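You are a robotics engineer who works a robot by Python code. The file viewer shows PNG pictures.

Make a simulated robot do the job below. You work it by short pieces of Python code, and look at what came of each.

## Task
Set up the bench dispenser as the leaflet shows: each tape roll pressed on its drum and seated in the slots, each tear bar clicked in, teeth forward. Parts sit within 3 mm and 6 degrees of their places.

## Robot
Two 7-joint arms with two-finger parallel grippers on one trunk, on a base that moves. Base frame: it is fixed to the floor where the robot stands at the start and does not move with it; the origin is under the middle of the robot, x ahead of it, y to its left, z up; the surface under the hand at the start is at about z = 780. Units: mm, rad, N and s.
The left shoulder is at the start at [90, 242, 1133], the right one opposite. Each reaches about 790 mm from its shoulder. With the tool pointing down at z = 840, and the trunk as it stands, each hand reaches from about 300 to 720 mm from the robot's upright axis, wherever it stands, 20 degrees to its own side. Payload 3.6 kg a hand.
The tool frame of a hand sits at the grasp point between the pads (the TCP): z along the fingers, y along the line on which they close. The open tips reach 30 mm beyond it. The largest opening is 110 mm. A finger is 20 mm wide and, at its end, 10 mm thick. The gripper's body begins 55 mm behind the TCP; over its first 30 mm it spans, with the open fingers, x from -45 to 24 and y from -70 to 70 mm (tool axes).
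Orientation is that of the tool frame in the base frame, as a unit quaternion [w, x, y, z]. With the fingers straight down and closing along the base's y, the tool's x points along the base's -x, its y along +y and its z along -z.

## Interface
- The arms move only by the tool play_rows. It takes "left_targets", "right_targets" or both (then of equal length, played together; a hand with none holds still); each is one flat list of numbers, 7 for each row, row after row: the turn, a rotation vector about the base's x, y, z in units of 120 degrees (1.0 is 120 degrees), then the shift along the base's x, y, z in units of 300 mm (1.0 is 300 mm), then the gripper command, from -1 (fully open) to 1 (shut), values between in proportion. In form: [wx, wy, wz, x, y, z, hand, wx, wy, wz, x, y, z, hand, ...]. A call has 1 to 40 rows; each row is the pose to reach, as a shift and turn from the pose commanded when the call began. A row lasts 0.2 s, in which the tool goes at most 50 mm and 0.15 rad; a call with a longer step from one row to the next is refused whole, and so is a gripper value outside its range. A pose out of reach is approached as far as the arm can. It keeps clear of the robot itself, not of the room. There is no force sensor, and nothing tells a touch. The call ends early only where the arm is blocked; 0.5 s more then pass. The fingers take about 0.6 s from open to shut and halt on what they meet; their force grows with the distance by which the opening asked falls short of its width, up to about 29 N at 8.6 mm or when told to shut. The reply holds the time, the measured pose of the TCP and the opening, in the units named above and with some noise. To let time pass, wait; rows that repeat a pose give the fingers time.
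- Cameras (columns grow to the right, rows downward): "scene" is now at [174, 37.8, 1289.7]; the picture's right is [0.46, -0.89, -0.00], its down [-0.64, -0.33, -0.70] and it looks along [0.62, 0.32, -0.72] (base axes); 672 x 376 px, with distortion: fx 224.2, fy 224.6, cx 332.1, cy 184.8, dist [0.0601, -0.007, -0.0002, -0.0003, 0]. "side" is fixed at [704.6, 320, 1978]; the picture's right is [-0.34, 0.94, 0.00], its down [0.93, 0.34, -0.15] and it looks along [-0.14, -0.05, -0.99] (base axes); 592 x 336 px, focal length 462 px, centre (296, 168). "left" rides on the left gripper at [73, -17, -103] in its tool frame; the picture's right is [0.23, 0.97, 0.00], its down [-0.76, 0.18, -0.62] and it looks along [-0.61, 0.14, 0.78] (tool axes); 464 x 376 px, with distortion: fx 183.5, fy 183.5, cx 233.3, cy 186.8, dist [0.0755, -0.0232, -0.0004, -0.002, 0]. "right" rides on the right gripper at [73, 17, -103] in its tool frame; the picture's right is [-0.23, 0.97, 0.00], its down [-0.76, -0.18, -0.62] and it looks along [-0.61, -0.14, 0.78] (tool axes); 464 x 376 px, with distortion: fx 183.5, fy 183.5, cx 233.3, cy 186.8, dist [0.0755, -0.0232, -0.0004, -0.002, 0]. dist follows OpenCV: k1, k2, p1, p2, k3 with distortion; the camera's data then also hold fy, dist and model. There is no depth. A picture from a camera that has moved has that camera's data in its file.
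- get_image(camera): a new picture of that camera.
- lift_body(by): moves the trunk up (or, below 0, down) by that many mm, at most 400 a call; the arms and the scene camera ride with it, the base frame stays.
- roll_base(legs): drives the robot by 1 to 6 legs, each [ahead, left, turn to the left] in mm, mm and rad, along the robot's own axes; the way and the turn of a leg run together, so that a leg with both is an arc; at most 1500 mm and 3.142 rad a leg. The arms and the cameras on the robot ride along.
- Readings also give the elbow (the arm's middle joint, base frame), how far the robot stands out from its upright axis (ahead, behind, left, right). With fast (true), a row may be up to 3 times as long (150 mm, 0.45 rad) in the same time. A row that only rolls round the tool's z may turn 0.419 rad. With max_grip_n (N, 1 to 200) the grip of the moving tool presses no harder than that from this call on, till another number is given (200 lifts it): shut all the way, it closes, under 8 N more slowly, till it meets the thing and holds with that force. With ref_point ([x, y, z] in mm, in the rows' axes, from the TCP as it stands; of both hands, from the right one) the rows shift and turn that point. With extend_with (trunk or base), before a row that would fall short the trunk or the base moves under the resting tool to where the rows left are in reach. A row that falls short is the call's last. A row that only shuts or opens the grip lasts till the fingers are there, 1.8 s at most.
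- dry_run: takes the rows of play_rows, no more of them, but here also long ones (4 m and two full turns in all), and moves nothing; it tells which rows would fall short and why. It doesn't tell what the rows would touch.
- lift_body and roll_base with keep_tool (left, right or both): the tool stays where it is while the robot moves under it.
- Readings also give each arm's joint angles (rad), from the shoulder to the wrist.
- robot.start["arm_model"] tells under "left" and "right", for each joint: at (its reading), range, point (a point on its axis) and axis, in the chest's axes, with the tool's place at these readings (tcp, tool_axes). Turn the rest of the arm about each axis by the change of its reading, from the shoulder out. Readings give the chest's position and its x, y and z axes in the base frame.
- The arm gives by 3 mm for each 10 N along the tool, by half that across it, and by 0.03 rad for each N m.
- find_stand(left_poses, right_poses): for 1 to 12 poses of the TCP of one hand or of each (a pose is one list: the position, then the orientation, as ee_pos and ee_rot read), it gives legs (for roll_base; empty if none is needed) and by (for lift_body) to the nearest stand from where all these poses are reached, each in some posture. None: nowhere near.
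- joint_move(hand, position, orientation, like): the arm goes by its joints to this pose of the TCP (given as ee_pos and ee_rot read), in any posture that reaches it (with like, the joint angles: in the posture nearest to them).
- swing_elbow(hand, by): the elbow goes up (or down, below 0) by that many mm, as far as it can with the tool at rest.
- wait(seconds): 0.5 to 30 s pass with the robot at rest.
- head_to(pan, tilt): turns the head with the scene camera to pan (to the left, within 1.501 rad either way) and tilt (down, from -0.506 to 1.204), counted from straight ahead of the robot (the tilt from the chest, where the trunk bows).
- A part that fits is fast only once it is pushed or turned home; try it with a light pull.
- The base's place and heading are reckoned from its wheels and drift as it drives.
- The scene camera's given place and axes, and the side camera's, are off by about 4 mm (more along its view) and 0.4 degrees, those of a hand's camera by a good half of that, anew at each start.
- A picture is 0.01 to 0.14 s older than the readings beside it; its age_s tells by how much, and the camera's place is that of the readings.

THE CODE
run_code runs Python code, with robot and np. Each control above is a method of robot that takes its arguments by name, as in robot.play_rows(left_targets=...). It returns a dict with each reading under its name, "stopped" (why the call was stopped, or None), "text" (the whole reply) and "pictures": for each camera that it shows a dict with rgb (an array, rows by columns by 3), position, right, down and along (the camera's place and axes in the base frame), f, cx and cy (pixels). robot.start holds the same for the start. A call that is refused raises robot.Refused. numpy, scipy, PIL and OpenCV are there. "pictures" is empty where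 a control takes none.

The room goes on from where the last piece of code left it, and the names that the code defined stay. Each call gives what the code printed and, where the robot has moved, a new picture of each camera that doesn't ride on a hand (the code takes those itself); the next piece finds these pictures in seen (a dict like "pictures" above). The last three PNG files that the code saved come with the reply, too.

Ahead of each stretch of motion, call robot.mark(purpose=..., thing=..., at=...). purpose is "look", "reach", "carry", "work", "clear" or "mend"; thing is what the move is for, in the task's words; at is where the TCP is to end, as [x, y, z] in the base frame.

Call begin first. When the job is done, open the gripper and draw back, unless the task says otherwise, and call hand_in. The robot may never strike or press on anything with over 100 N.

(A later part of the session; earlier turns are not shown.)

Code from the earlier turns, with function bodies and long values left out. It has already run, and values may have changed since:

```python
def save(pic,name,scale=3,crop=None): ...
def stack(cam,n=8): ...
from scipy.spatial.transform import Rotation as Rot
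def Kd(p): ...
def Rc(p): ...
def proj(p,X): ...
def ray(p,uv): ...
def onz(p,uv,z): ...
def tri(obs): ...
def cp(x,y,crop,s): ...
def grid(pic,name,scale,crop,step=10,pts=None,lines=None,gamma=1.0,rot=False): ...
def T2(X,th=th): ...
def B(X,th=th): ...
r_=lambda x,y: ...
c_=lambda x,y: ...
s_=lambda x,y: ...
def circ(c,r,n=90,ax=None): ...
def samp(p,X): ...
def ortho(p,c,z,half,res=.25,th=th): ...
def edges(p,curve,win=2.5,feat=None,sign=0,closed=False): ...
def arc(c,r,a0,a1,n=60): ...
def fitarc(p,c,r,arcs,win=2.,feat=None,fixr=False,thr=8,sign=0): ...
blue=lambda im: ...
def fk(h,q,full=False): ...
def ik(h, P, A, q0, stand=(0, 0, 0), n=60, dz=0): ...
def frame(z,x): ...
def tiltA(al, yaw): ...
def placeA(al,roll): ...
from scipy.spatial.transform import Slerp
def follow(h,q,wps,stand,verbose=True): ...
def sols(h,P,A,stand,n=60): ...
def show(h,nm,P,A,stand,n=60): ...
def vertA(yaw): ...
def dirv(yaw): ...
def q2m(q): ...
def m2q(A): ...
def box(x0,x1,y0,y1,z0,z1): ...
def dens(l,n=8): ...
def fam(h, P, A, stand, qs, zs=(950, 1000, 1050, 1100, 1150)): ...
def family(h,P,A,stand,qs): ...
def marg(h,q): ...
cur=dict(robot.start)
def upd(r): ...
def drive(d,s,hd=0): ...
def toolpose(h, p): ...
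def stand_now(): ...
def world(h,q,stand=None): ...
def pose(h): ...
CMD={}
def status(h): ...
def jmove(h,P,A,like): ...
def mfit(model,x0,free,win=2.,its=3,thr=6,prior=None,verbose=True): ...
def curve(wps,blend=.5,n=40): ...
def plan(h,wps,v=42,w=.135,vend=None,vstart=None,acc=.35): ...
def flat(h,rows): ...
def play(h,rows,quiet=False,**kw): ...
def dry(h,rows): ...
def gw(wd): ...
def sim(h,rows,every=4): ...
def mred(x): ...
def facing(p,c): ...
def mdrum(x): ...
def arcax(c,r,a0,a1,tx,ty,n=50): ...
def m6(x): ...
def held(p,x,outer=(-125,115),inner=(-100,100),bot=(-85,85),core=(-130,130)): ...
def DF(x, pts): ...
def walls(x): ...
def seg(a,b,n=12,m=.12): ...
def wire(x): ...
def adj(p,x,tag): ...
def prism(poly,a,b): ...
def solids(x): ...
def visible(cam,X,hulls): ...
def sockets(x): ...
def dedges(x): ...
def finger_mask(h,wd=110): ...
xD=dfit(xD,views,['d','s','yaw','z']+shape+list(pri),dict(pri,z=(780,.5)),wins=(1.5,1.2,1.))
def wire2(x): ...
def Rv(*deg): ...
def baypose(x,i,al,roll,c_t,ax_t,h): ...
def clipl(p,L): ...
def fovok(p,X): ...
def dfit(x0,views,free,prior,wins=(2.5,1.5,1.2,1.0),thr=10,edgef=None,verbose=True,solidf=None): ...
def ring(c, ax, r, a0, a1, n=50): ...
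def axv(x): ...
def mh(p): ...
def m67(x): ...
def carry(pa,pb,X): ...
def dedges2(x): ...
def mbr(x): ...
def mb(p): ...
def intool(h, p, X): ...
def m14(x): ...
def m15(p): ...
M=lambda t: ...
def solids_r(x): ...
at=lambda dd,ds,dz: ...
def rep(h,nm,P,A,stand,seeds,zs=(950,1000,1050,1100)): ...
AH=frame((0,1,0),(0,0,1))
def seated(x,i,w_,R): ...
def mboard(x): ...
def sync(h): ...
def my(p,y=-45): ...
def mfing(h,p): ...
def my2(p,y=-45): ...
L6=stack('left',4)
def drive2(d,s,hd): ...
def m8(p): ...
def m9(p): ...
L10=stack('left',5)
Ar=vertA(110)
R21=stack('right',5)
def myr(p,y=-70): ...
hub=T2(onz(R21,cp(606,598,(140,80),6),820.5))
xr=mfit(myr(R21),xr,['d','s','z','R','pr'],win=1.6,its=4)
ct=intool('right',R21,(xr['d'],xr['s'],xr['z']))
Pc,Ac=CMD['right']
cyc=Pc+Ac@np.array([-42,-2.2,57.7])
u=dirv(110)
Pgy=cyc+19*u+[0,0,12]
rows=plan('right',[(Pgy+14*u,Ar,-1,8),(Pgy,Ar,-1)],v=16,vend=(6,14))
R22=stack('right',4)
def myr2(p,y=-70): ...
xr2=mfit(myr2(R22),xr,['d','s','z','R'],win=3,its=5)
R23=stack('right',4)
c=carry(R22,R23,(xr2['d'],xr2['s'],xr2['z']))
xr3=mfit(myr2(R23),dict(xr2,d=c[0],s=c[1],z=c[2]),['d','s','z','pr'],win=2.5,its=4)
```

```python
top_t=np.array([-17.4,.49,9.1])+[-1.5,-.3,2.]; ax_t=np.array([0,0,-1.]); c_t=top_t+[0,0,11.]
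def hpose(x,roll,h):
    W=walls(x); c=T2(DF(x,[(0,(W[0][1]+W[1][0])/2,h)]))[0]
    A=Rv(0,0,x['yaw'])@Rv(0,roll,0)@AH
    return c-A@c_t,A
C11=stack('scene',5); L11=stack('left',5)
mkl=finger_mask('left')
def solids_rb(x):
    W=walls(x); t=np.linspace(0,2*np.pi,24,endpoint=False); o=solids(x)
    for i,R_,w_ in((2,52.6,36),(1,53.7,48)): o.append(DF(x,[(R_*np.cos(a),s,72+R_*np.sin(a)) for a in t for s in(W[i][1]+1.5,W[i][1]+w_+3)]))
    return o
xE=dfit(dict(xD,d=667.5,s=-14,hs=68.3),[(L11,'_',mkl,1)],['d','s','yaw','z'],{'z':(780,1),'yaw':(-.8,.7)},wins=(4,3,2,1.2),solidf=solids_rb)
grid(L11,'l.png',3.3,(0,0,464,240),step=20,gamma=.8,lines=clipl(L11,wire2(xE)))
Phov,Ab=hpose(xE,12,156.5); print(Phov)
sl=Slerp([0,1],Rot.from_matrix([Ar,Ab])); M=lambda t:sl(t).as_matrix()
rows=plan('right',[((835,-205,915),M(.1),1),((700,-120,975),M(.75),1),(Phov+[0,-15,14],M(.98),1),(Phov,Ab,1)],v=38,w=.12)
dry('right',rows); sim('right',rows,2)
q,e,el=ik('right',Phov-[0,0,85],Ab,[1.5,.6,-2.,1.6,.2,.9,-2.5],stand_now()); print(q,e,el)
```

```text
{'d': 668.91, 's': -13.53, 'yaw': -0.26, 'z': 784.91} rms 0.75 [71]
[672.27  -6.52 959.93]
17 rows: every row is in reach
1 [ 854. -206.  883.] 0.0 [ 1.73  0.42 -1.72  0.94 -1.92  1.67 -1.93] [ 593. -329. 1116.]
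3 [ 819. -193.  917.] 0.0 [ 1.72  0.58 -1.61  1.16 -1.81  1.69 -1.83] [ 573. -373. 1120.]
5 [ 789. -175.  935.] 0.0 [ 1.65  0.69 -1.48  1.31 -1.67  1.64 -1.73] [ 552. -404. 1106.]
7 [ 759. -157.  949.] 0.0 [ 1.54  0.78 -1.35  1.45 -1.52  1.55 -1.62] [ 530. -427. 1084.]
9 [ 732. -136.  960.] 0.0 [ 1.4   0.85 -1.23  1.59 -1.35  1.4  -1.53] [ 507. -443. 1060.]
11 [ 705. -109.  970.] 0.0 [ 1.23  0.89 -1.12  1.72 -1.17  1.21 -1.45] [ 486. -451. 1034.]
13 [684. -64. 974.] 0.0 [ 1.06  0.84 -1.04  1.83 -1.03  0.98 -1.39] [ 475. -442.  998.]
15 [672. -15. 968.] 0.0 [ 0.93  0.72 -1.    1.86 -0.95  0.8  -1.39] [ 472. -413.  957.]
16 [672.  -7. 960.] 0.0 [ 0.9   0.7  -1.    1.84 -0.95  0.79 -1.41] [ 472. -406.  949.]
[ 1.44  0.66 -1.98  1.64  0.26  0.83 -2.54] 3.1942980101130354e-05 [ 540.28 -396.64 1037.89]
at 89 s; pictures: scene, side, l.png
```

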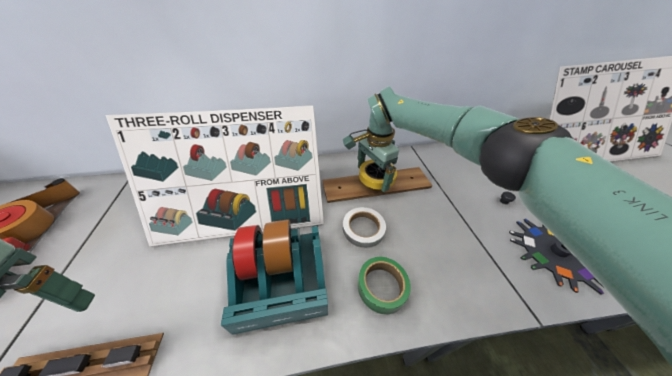

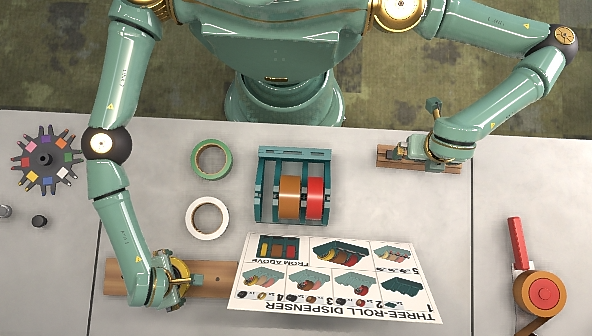

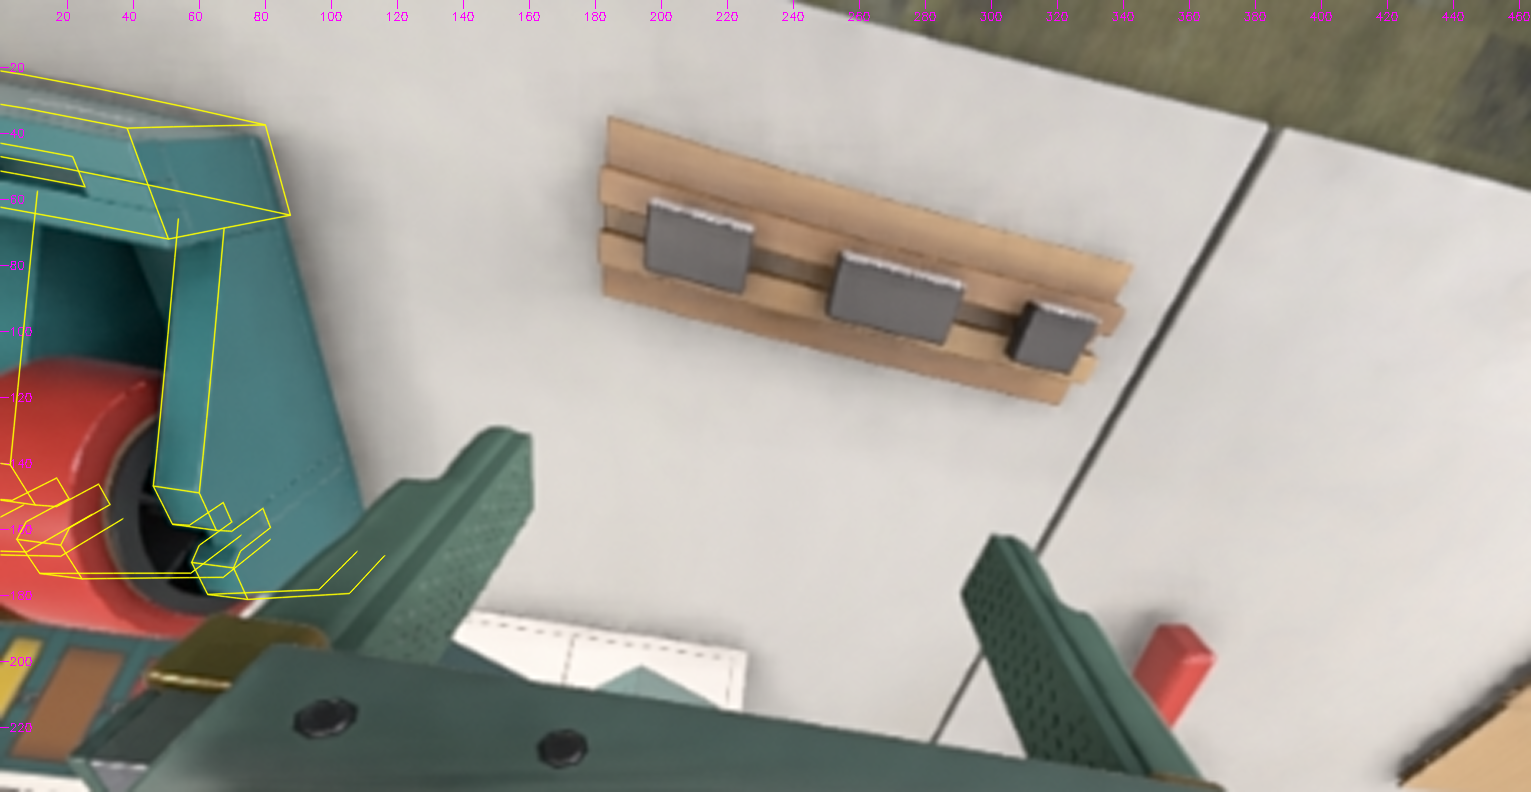

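```python
xE=dfit(dict(xD,d=669,s=-14,hs=68.3),[(C11,'c2',None,1)],['d','s','yaw'],{},wins=(3,2,1.2,1),solidf=solids_rb)
Phov,Ab=hpose(xE,12,157.5); print(Phov)
sl=Slerp([0,1],Rot.from_matrix([Ar,Ab])); M=lambda t:sl(t).as_matrix()
rows=plan('right',[((835,-205,915),M(.1),1),((700,-120,975),M(.75),1),(Phov+[0,-15,14],M(.98),1),(Phov,Ab,1)],v=38,w=.12)
play('right',rows)
R24=stack('right',5); C12=stack('scene',5); S7=stack('side',5)
grid(R24,'r.png',3.3,(0,0,464,260),step=20,gamma=.7,lines=clipl(R24,wire2(xE)))
grid(adj(C12,xD,'c2'),'c1.png',9,(215,190,345,340),gamma=.7,lines=wire2(xE))
grid(adj(S7,xD,'S'),'s1.png',12,(235,145,335,232),gamma=.8,lines=wire2(xD))
```

```text
{'d': 667.78, 's': -18.03, 'yaw': -0.84} rms 0.27 [400]
[670.29 -11.06 956.03]
t=93.1 right P=[672.02 -10.7  955.9 ] w=107.3 q=[ 0.89  0.7  -0.98  1.85 -0.95  0.78 -1.42] elbow=[ 465. -410.  945.] chest z 1134.2
   err pos [ 1.74  0.36 -0.13] rot(deg) [ 0.24 -0.38 -0.2 ]
at 93 s; pictures: scene, side, r.png, c1.png, s1.png
```

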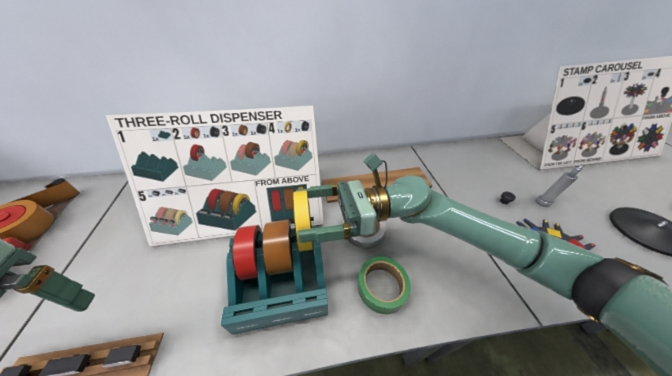

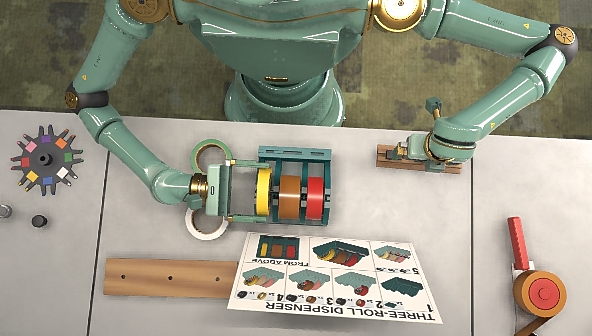

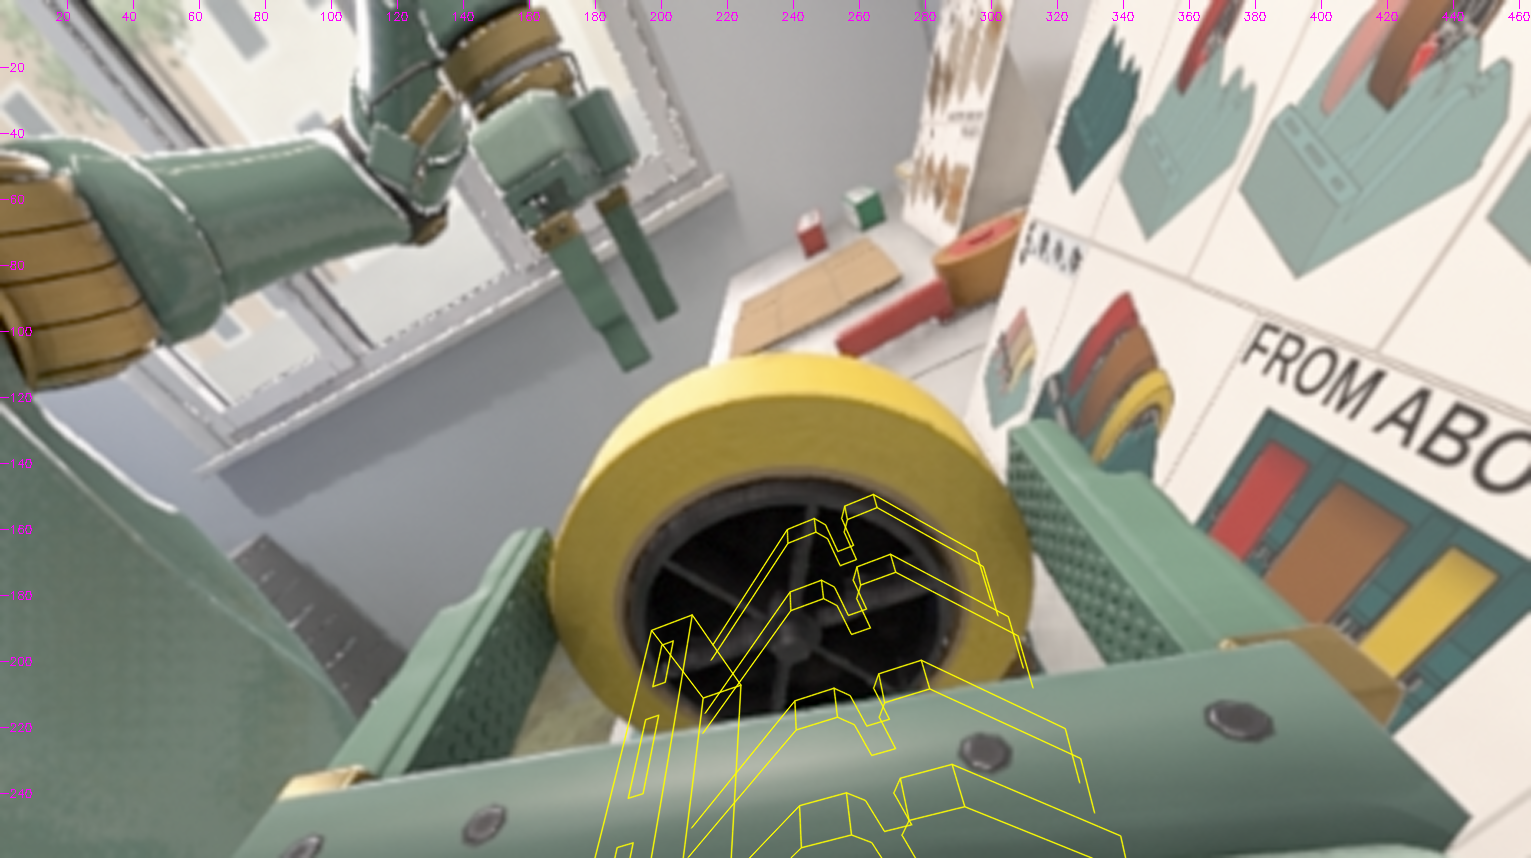

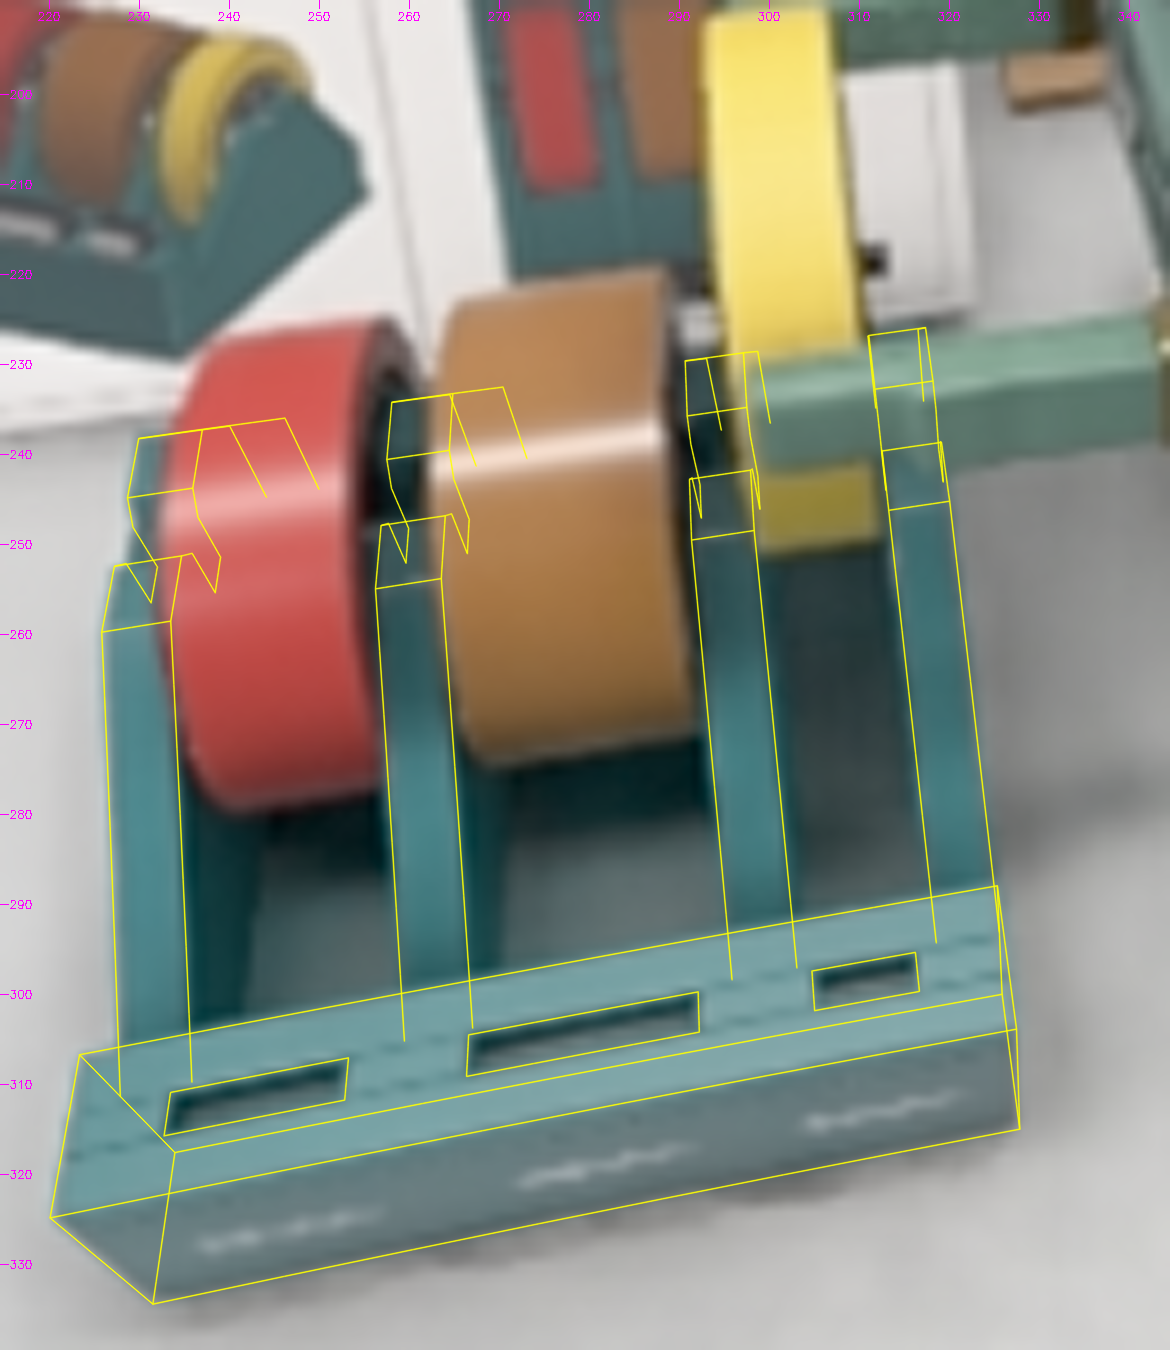

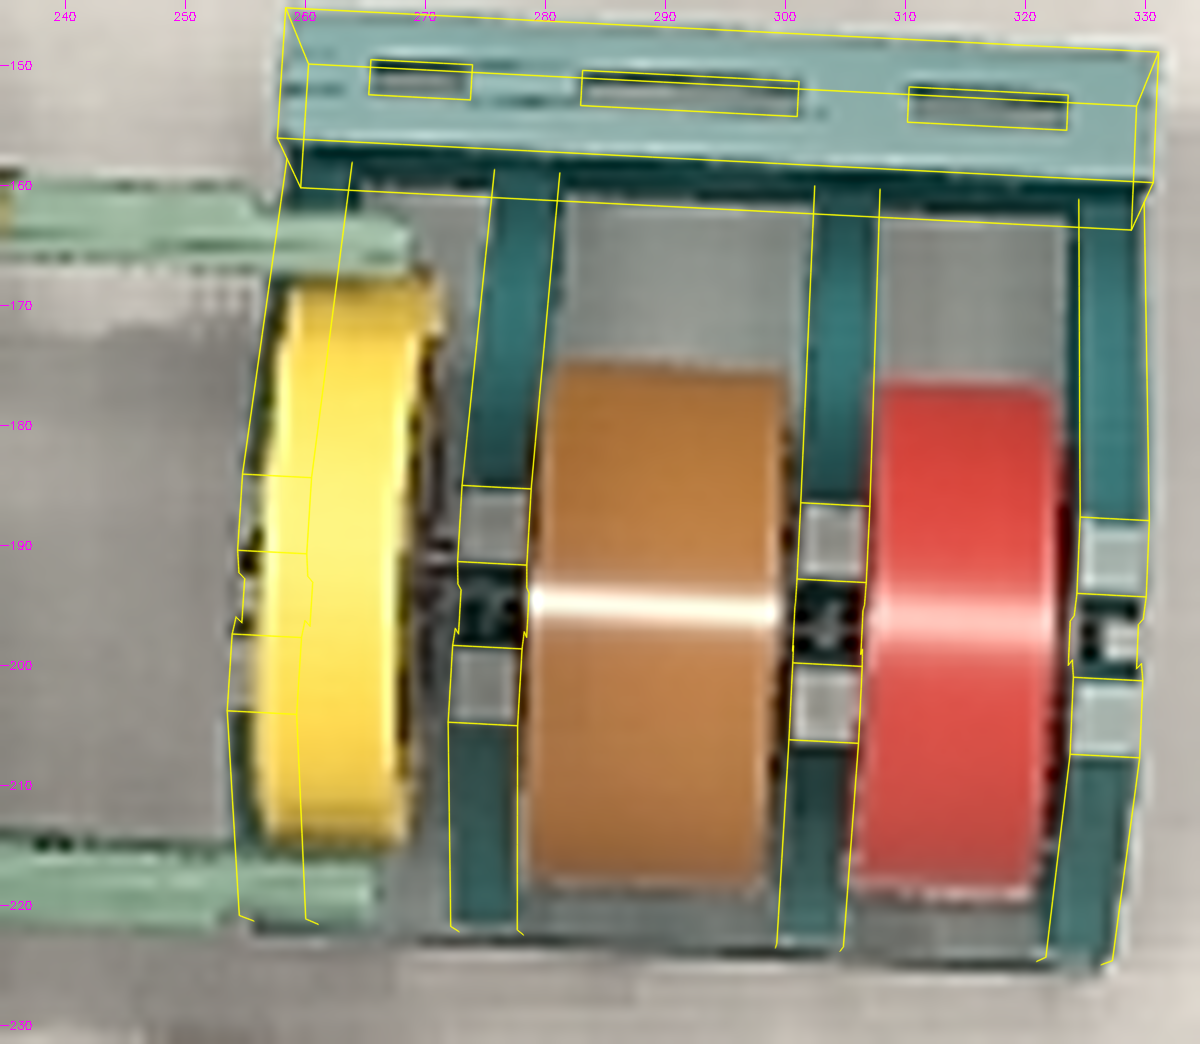

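```python
def ringD(x,y,side,r,a0,a1,n=30):
    # y: roll pose in dispenser frame; angle 0=up, + toward rear
    Rm=Rv(y['rx'],0,y['rz']); t=np.radians(np.linspace(a0,a1,n))
    return DF(x,np.array([y['d'],y['s'],y['z']])+np.c_[r*np.sin(t),0*t+side,r*np.cos(t)]@Rm.T)
def limb(x,y,p,sg,n=6):
    c=DF(x,[(y['d'],y['s'],y['z'])])[0]; v=T2(p['position'])-T2(c); a=np.arctan2(v[0],v[2])+sg*np.arccos(y['R']/np.hypot(v[0],v[2]))
    return np.vstack([ringD(x,y,s,y['R'],np.degrees(a),np.degrees(a),1) for s in np.linspace(-7,7,n)])
yel=lambda im:(im[...,0]+im[...,1])/2-im[...,2]*.6
def myD(Cp,xc,Sp,skip=(-78,-48)):
    Ca=adj(Cp,xD,'c2'); Sa=adj(Sp,xD,'S')
    def m(y):
        M=[]
        for sd in(-1,1):
            M+=[(Ca,ringD(xc,y,sd*y['w']/2,y['R'],-35,30),yel),(Ca,ringD(xc,y,sd*y['w']/2,y['R'],-112,-95,8),yel),(Sa,ringD(xD,y,sd*y['w']/2,y['R'],-55,60),yel)]
        M+=[(Ca,limb(xc,y,Ca,-1),yel),(Ca,limb(xc,y,Ca,1),yel),(Sa,limb(xD,y,Sa,1),yel),(Sa,limb(xD,y,Sa,-1),yel)]
        return M
    return m
mC=np.zeros((376,672),np.uint8); mC[180:254,292:345]=1
xE2=dfit(xE,[(C12,'c2',mC,1)],['d','s','yaw'],{},wins=(2,1.2,1),solidf=solids_rb)
y0=dict(d=0,s=29,z=157.5,rx=0,rz=0,w=24,R=55.7)
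m=myD(C12,xE2,S7); y=mfit(m,y0,['d','s','z','rx','rz','w'],win=1.8,its=4)
yc=mfit(lambda y:[q for q in m(y) if q[0]['f']<300],y,['s','w','rx'],win=1.5)
ys=mfit(lambda y:[q for q in m(y) if q[0]['f']>300],y,['s','w','rz'],win=1.5)
print('bay',walls(xD)[0][1],walls(xD)[1][0])
grid(adj(C12,xD,'c2'),'c1.png',14,(275,180,335,265),gamma=.8,lines=[q[1] for q in m(y) if q[0]['f']<300])
grid(adj(S7,xD,'S'),'s1.png',16,(245,160,290,225),gamma=.8,lines=[q[1] for q in m(y) if q[0]['f']>300])
c=carry(R23,R24,(xr3['d'],xr3['s'],xr3['z'])); print('by hand cam carry',c, c-T2(DF(xE2,[(0,17,0)]))[0])
xq=dict(d=c[0],s=c[1],z=c[2],rx=0,rz=-.8)
xq=mfit(lambda x:[(R24,ring((x['d'],x['s'],x['z']),axv(x),55.8,100,290,80)),(R24,ring(np.array([x['d'],x['s'],x['z']])+3.2*axv(x),axv(x),34.1,80,290,60)),(R24,ring(np.array([x['d'],x['s'],x['z']])-22.5*axv(x),axv(x),55.8,130,210,30))],xq,['d','s','z','rx','rz'],win=2.5,its=4)
```

```text
{'d': 667.73, 's': -18.02, 'yaw': -0.82} rms 0.24 [318]
{'d': (0.45, 0.57), 's': (28.38, 0.35), 'z': (153.27, 0.91), 'rx': (0.32, 0.41), 'rz': (-0.29, 0.34), 'w': (24.7, 0.25)} rms 0.3 155
{'s': (28.42, 0.14), 'w': (24.46, 0.17), 'rx': (0.28, 0.18)} rms 0.19 88
{'s': (28.24, 0.23), 'w': (25.34, 0.47), 'rz': (0.24, 0.47)} rms 0.33 67
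bay 13.935294103503177 44.31033260793509
by hand cam carry [668.85  -3.33 938.12] [  2.18  -2.32 158.11]
{'d': (668.53, 0.29), 's': (-1.89, 1.01), 'z': (937.17, 0.24), 'rx': (2.05, 0.65), 'rz': (-0.03, 0.92)} rms 0.56 163
at 93 s; pictures: c1.png, s1.png
```

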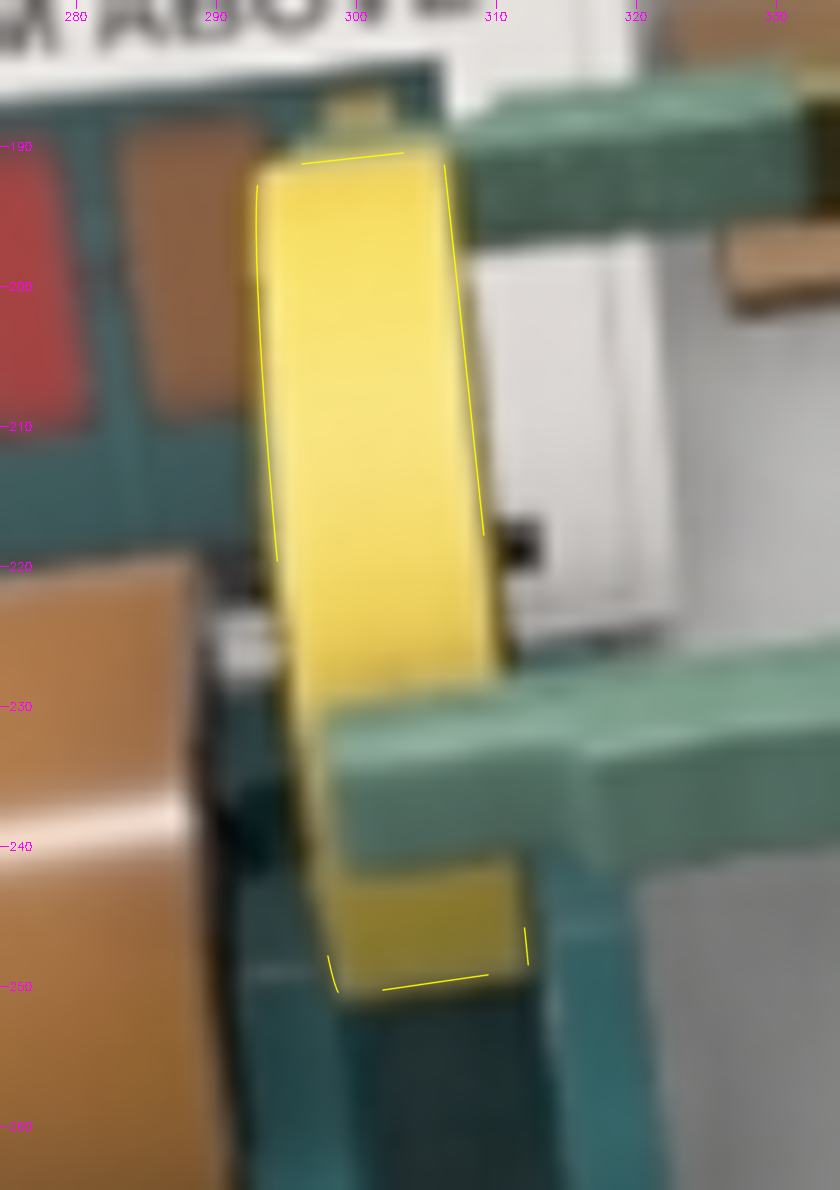

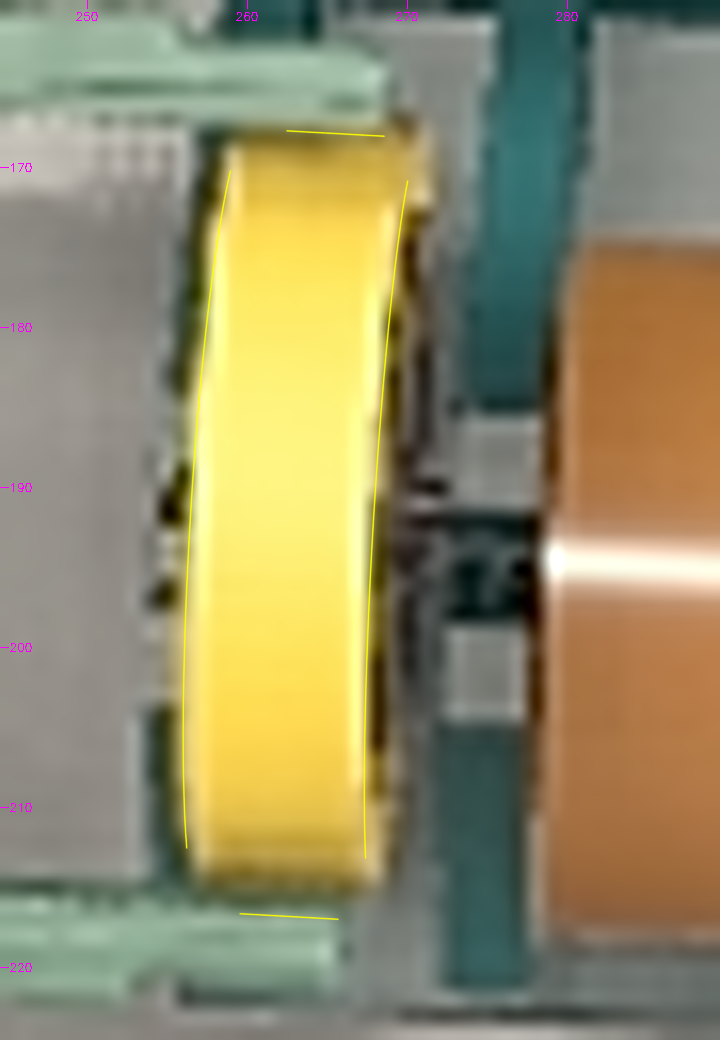

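```python
def mseat(Cp,xc,Sp,feat=None):
    Ca=adj(Cp,xD,'c2'); Sa=adj(Sp,xD,'S')
    def m(y):
        M=[]
        for sd in(-1,1): M+=[(Ca,ringD(xc,y,sd*y['w']/2,y['R'],-80,20),feat),(Sa,ringD(xD,y,sd*y['w']/2,y['R'],-55,60),feat)]
        return M+[(Ca,limb(xc,y,Ca,-1),feat),(Ca,limb(xc,y,Ca,1),feat),(Sa,limb(xD,y,Sa,1),feat),(Sa,limb(xD,y,Sa,-1),feat)]
    return m
redf=lambda im:im[...,0]
Wl=walls(xD)
for nm,i,w_,R_ in(('brown',1,48,53.7),('red',2,36,52.6)):
    c0=(Wl[i][1]+Wl[i+1][0])/2; yy=mfit(mseat(C12,xE2,S7,redf),dict(d=0,s=c0-1.5,z=72,rx=0,rz=0,w=w_,R=R_),['d','s','z','w','rx','rz'],win=1.6); print(nm,'off centre',round(yy['s']-c0,2))
sim('right',[(Phov-[0,0,z],Ab,1) for z in range(10,90,10)],2)
```

```text
{'d': (0.51, 0.34), 's': (84.33, 0.61), 'z': (72.64, 0.74), 'w': (48.73, 0.28), 'rx': (-0.36, 0.76), 'rz': (0.14, 0.33)} rms 0.26 139
brown off centre -1.1
{'d': (0.28, 0.41), 's': (144.46, 0.59), 'z': (70.48, 0.72), 'w': (36.62, 0.27), 'rx': (-0.6, 0.72), 'rz': (-0.28, 0.34)} rms 0.26 139
red off centre -3.28
1 [670. -11. 936.] 0.0 [ 0.84  0.69 -0.99  1.81 -0.95  0.81 -1.49] [ 462. -404.  938.]
3 [670. -11. 916.] 0.0 [ 0.81  0.67 -0.99  1.76 -0.95  0.84 -1.56] [ 457. -399.  930.]
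5 [670. -11. 896.] 0.0 [ 0.78  0.65 -0.99  1.71 -0.94  0.87 -1.63] [ 453. -394.  923.]
7 [670. -11. 876.] 0.0 [ 0.75  0.63 -0.99  1.66 -0.94  0.91 -1.69] [ 450. -388.  915.]
at 93 s; pictures: none, as the robot has not moved
```

```python
xL=dfit(dict(xD,d=669,s=-15,hs=68.3),[(L10,'_',mkl,1)],['d','s','yaw','z'],{'yaw':(-.8,.7)},wins=(4,3,2,1.2,1),solidf=solids_rb)
print(T2(L10['position']))
def msL(p,x):
    def m(y):
        M=[(p,ringD(x,y,sd*y['w']/2,y['R'],-65,35)) for sd in(-1,1)]
        return M+[(p,limb(x,y,p,-1)),(p,limb(x,y,p,1))]
    return m
ls=[]
for nm,i,w_,R_,o in(('brown',1,48,53.7,-1),('red',2,36,52.6,-2)):
    c0=(Wl[i][1]+Wl[i+1][0])/2; yy=mfit(msL(L10,xL),dict(d=0,s=c0+o,z=72,rx=0,rz=0,w=w_,R=R_),['d','s','z','w','rz'],win=2.5,its=4); print(nm,'off centre',round(yy['s']-c0,2)); ls+=[q[1] for q in msL(L10,xL)(yy)]
grid(L10,'l.png',7,(110,0,310,170),step=20,gamma=.6,lines=clipl(L10,wire2(xL))+ls)
grid(L10,'l2.png',14,(215,40,310,150),step=20,gamma=.4)
```

```text
{'d': 671.51, 's': -17.06, 'yaw': -0.43, 'z': 777.81} rms 0.31 [212]
[ 605.1   102.12 1080.8 ]
{'d': (0.84, 0.19), 's': (85.71, 0.16), 'z': (74.73, 0.67), 'w': (48.05, 0.23), 'rz': (0.29, 0.21)} rms 0.23 70
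brown off centre 0.28
{'d': (0.21, 0.23), 's': (144.99, 0.21), 'z': (69.2, 1.01), 'w': (36.85, 0.28), 'rz': (-0.36, 0.28)} rms 0.29 66
red off centre -2.75
at 93 s; pictures: l.png, l2.png
```

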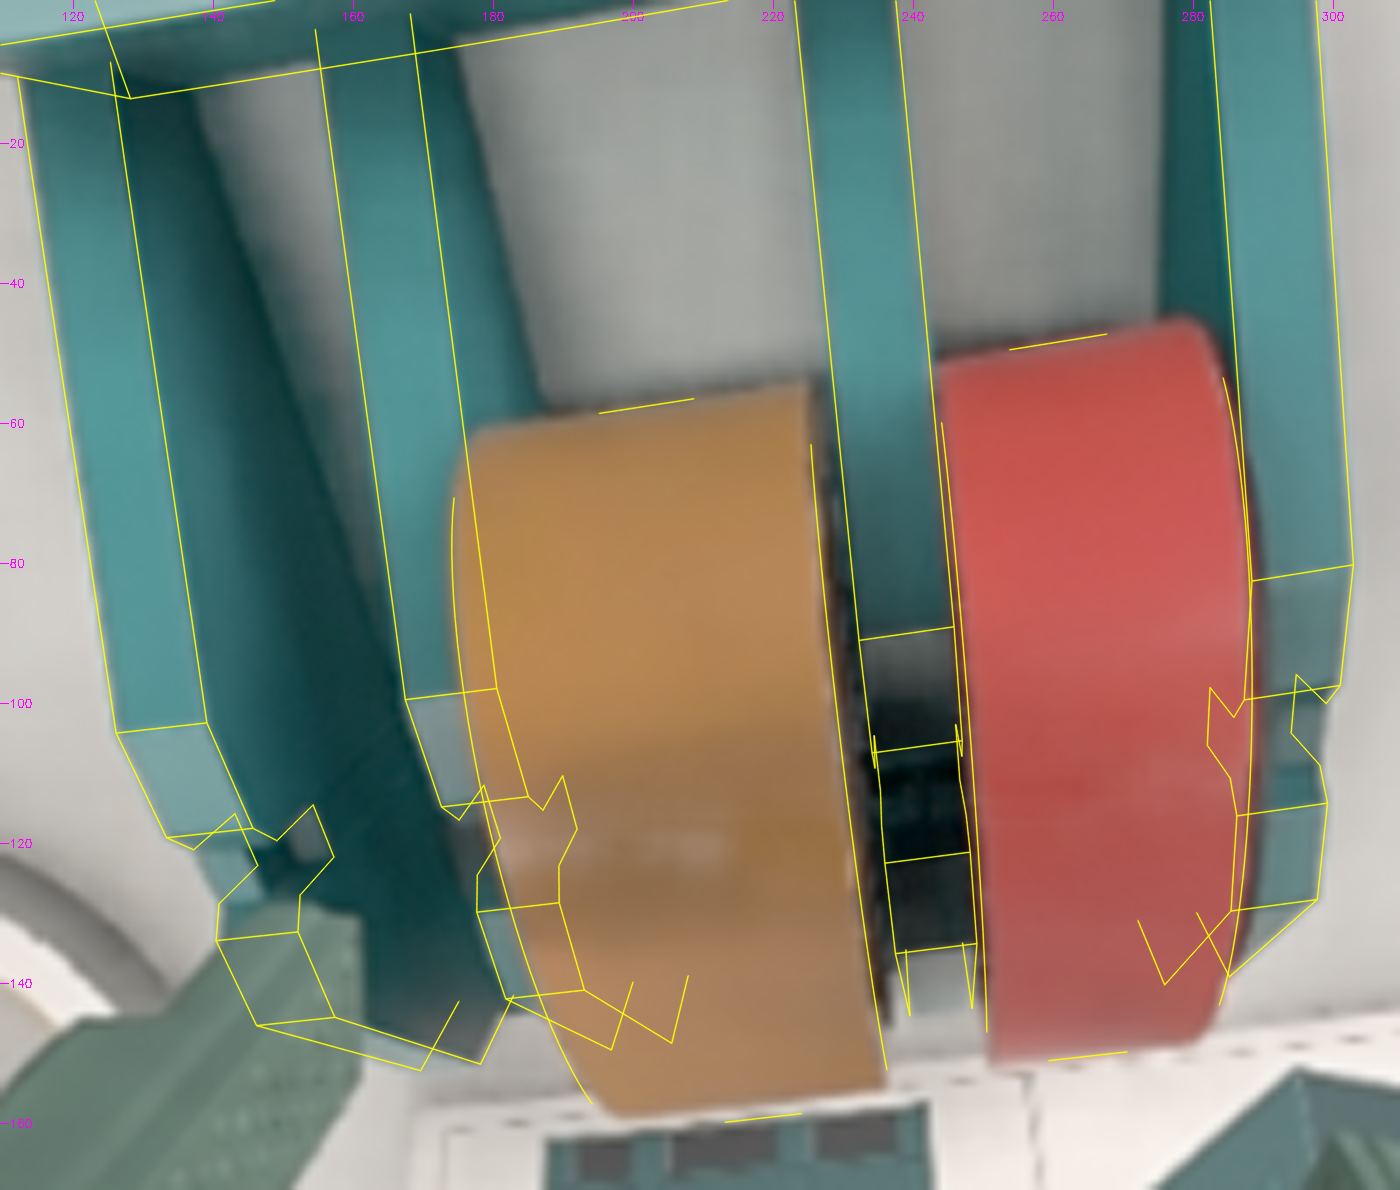

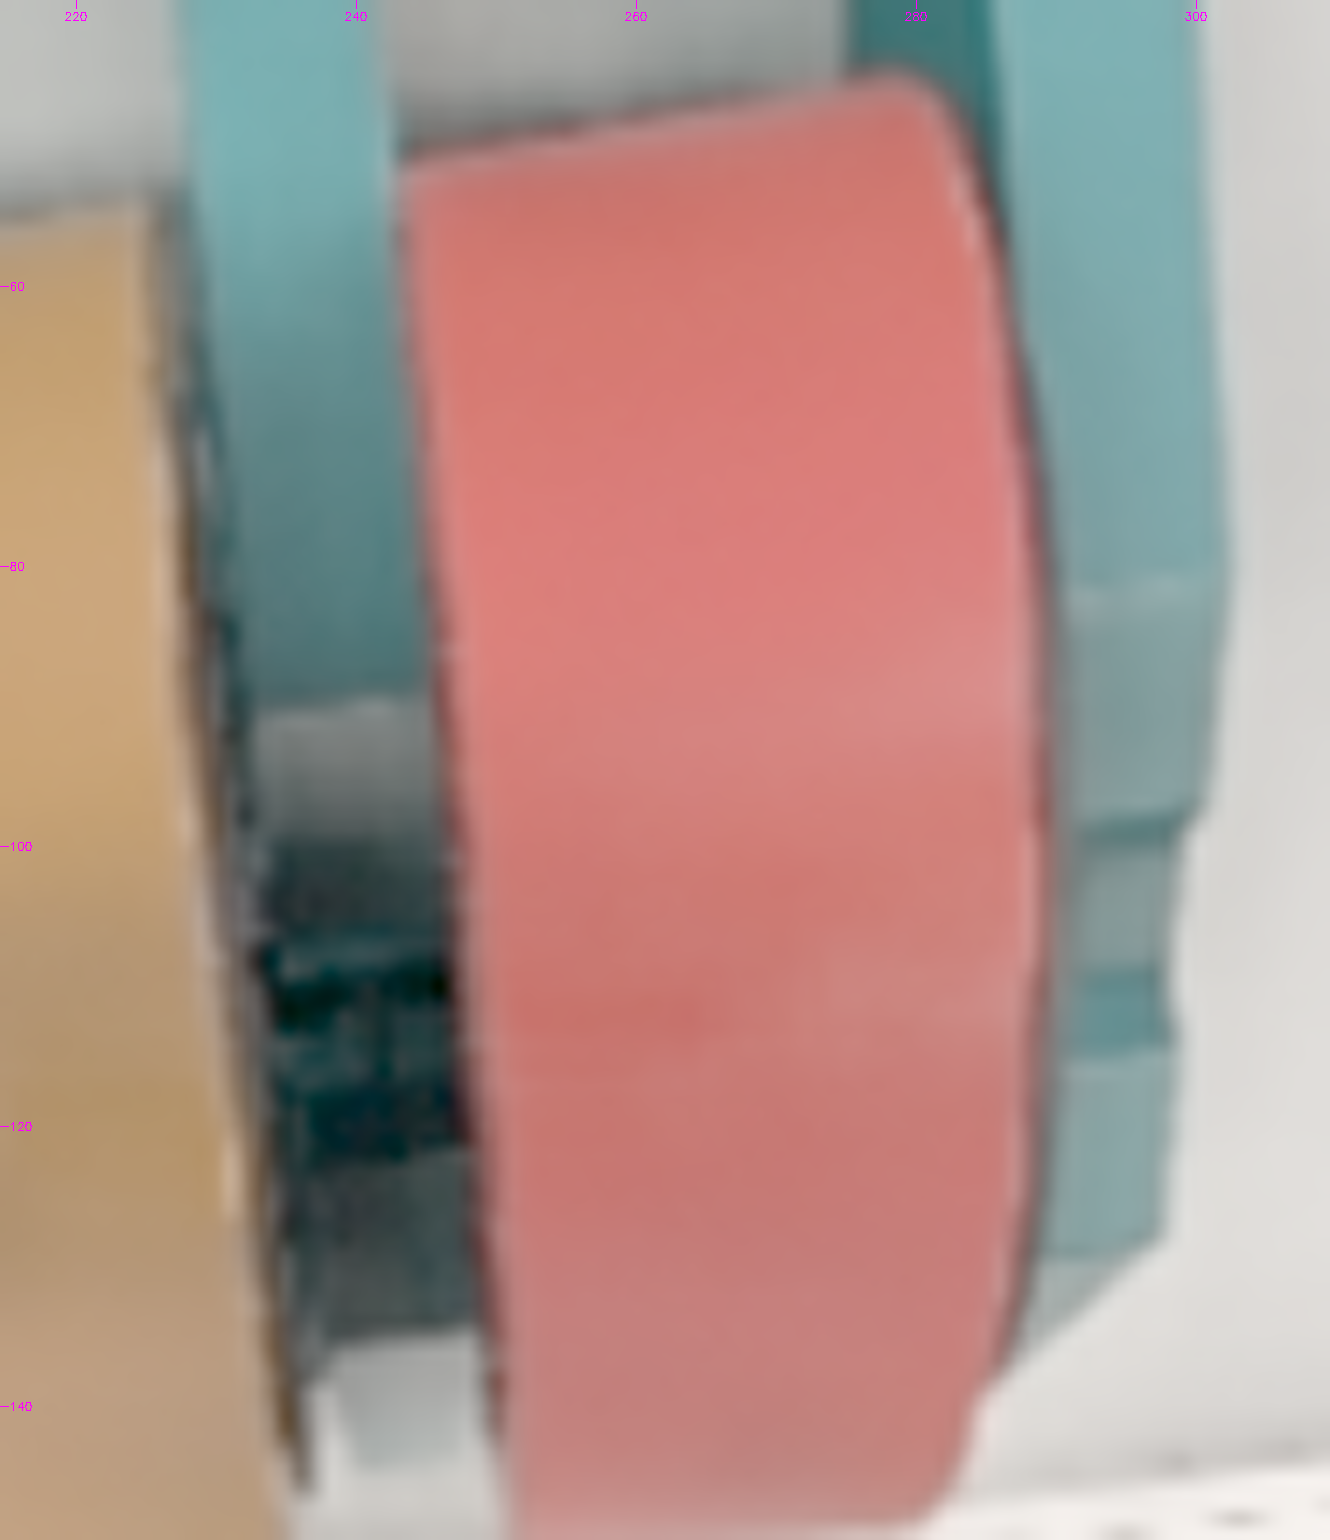

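```python
grid(L6,'l.png',13,(25,100,125,200),step=10,gamma=.5)
grid(L11,'l2.png',13,(0,100,100,200),step=10,gamma=.5)
Rs=seen
grid(R21,'r.png',3,(0,0,464,260),step=20,gamma=.7)
```

```text
at 93 s; pictures: l.png, l2.png, r.png
```

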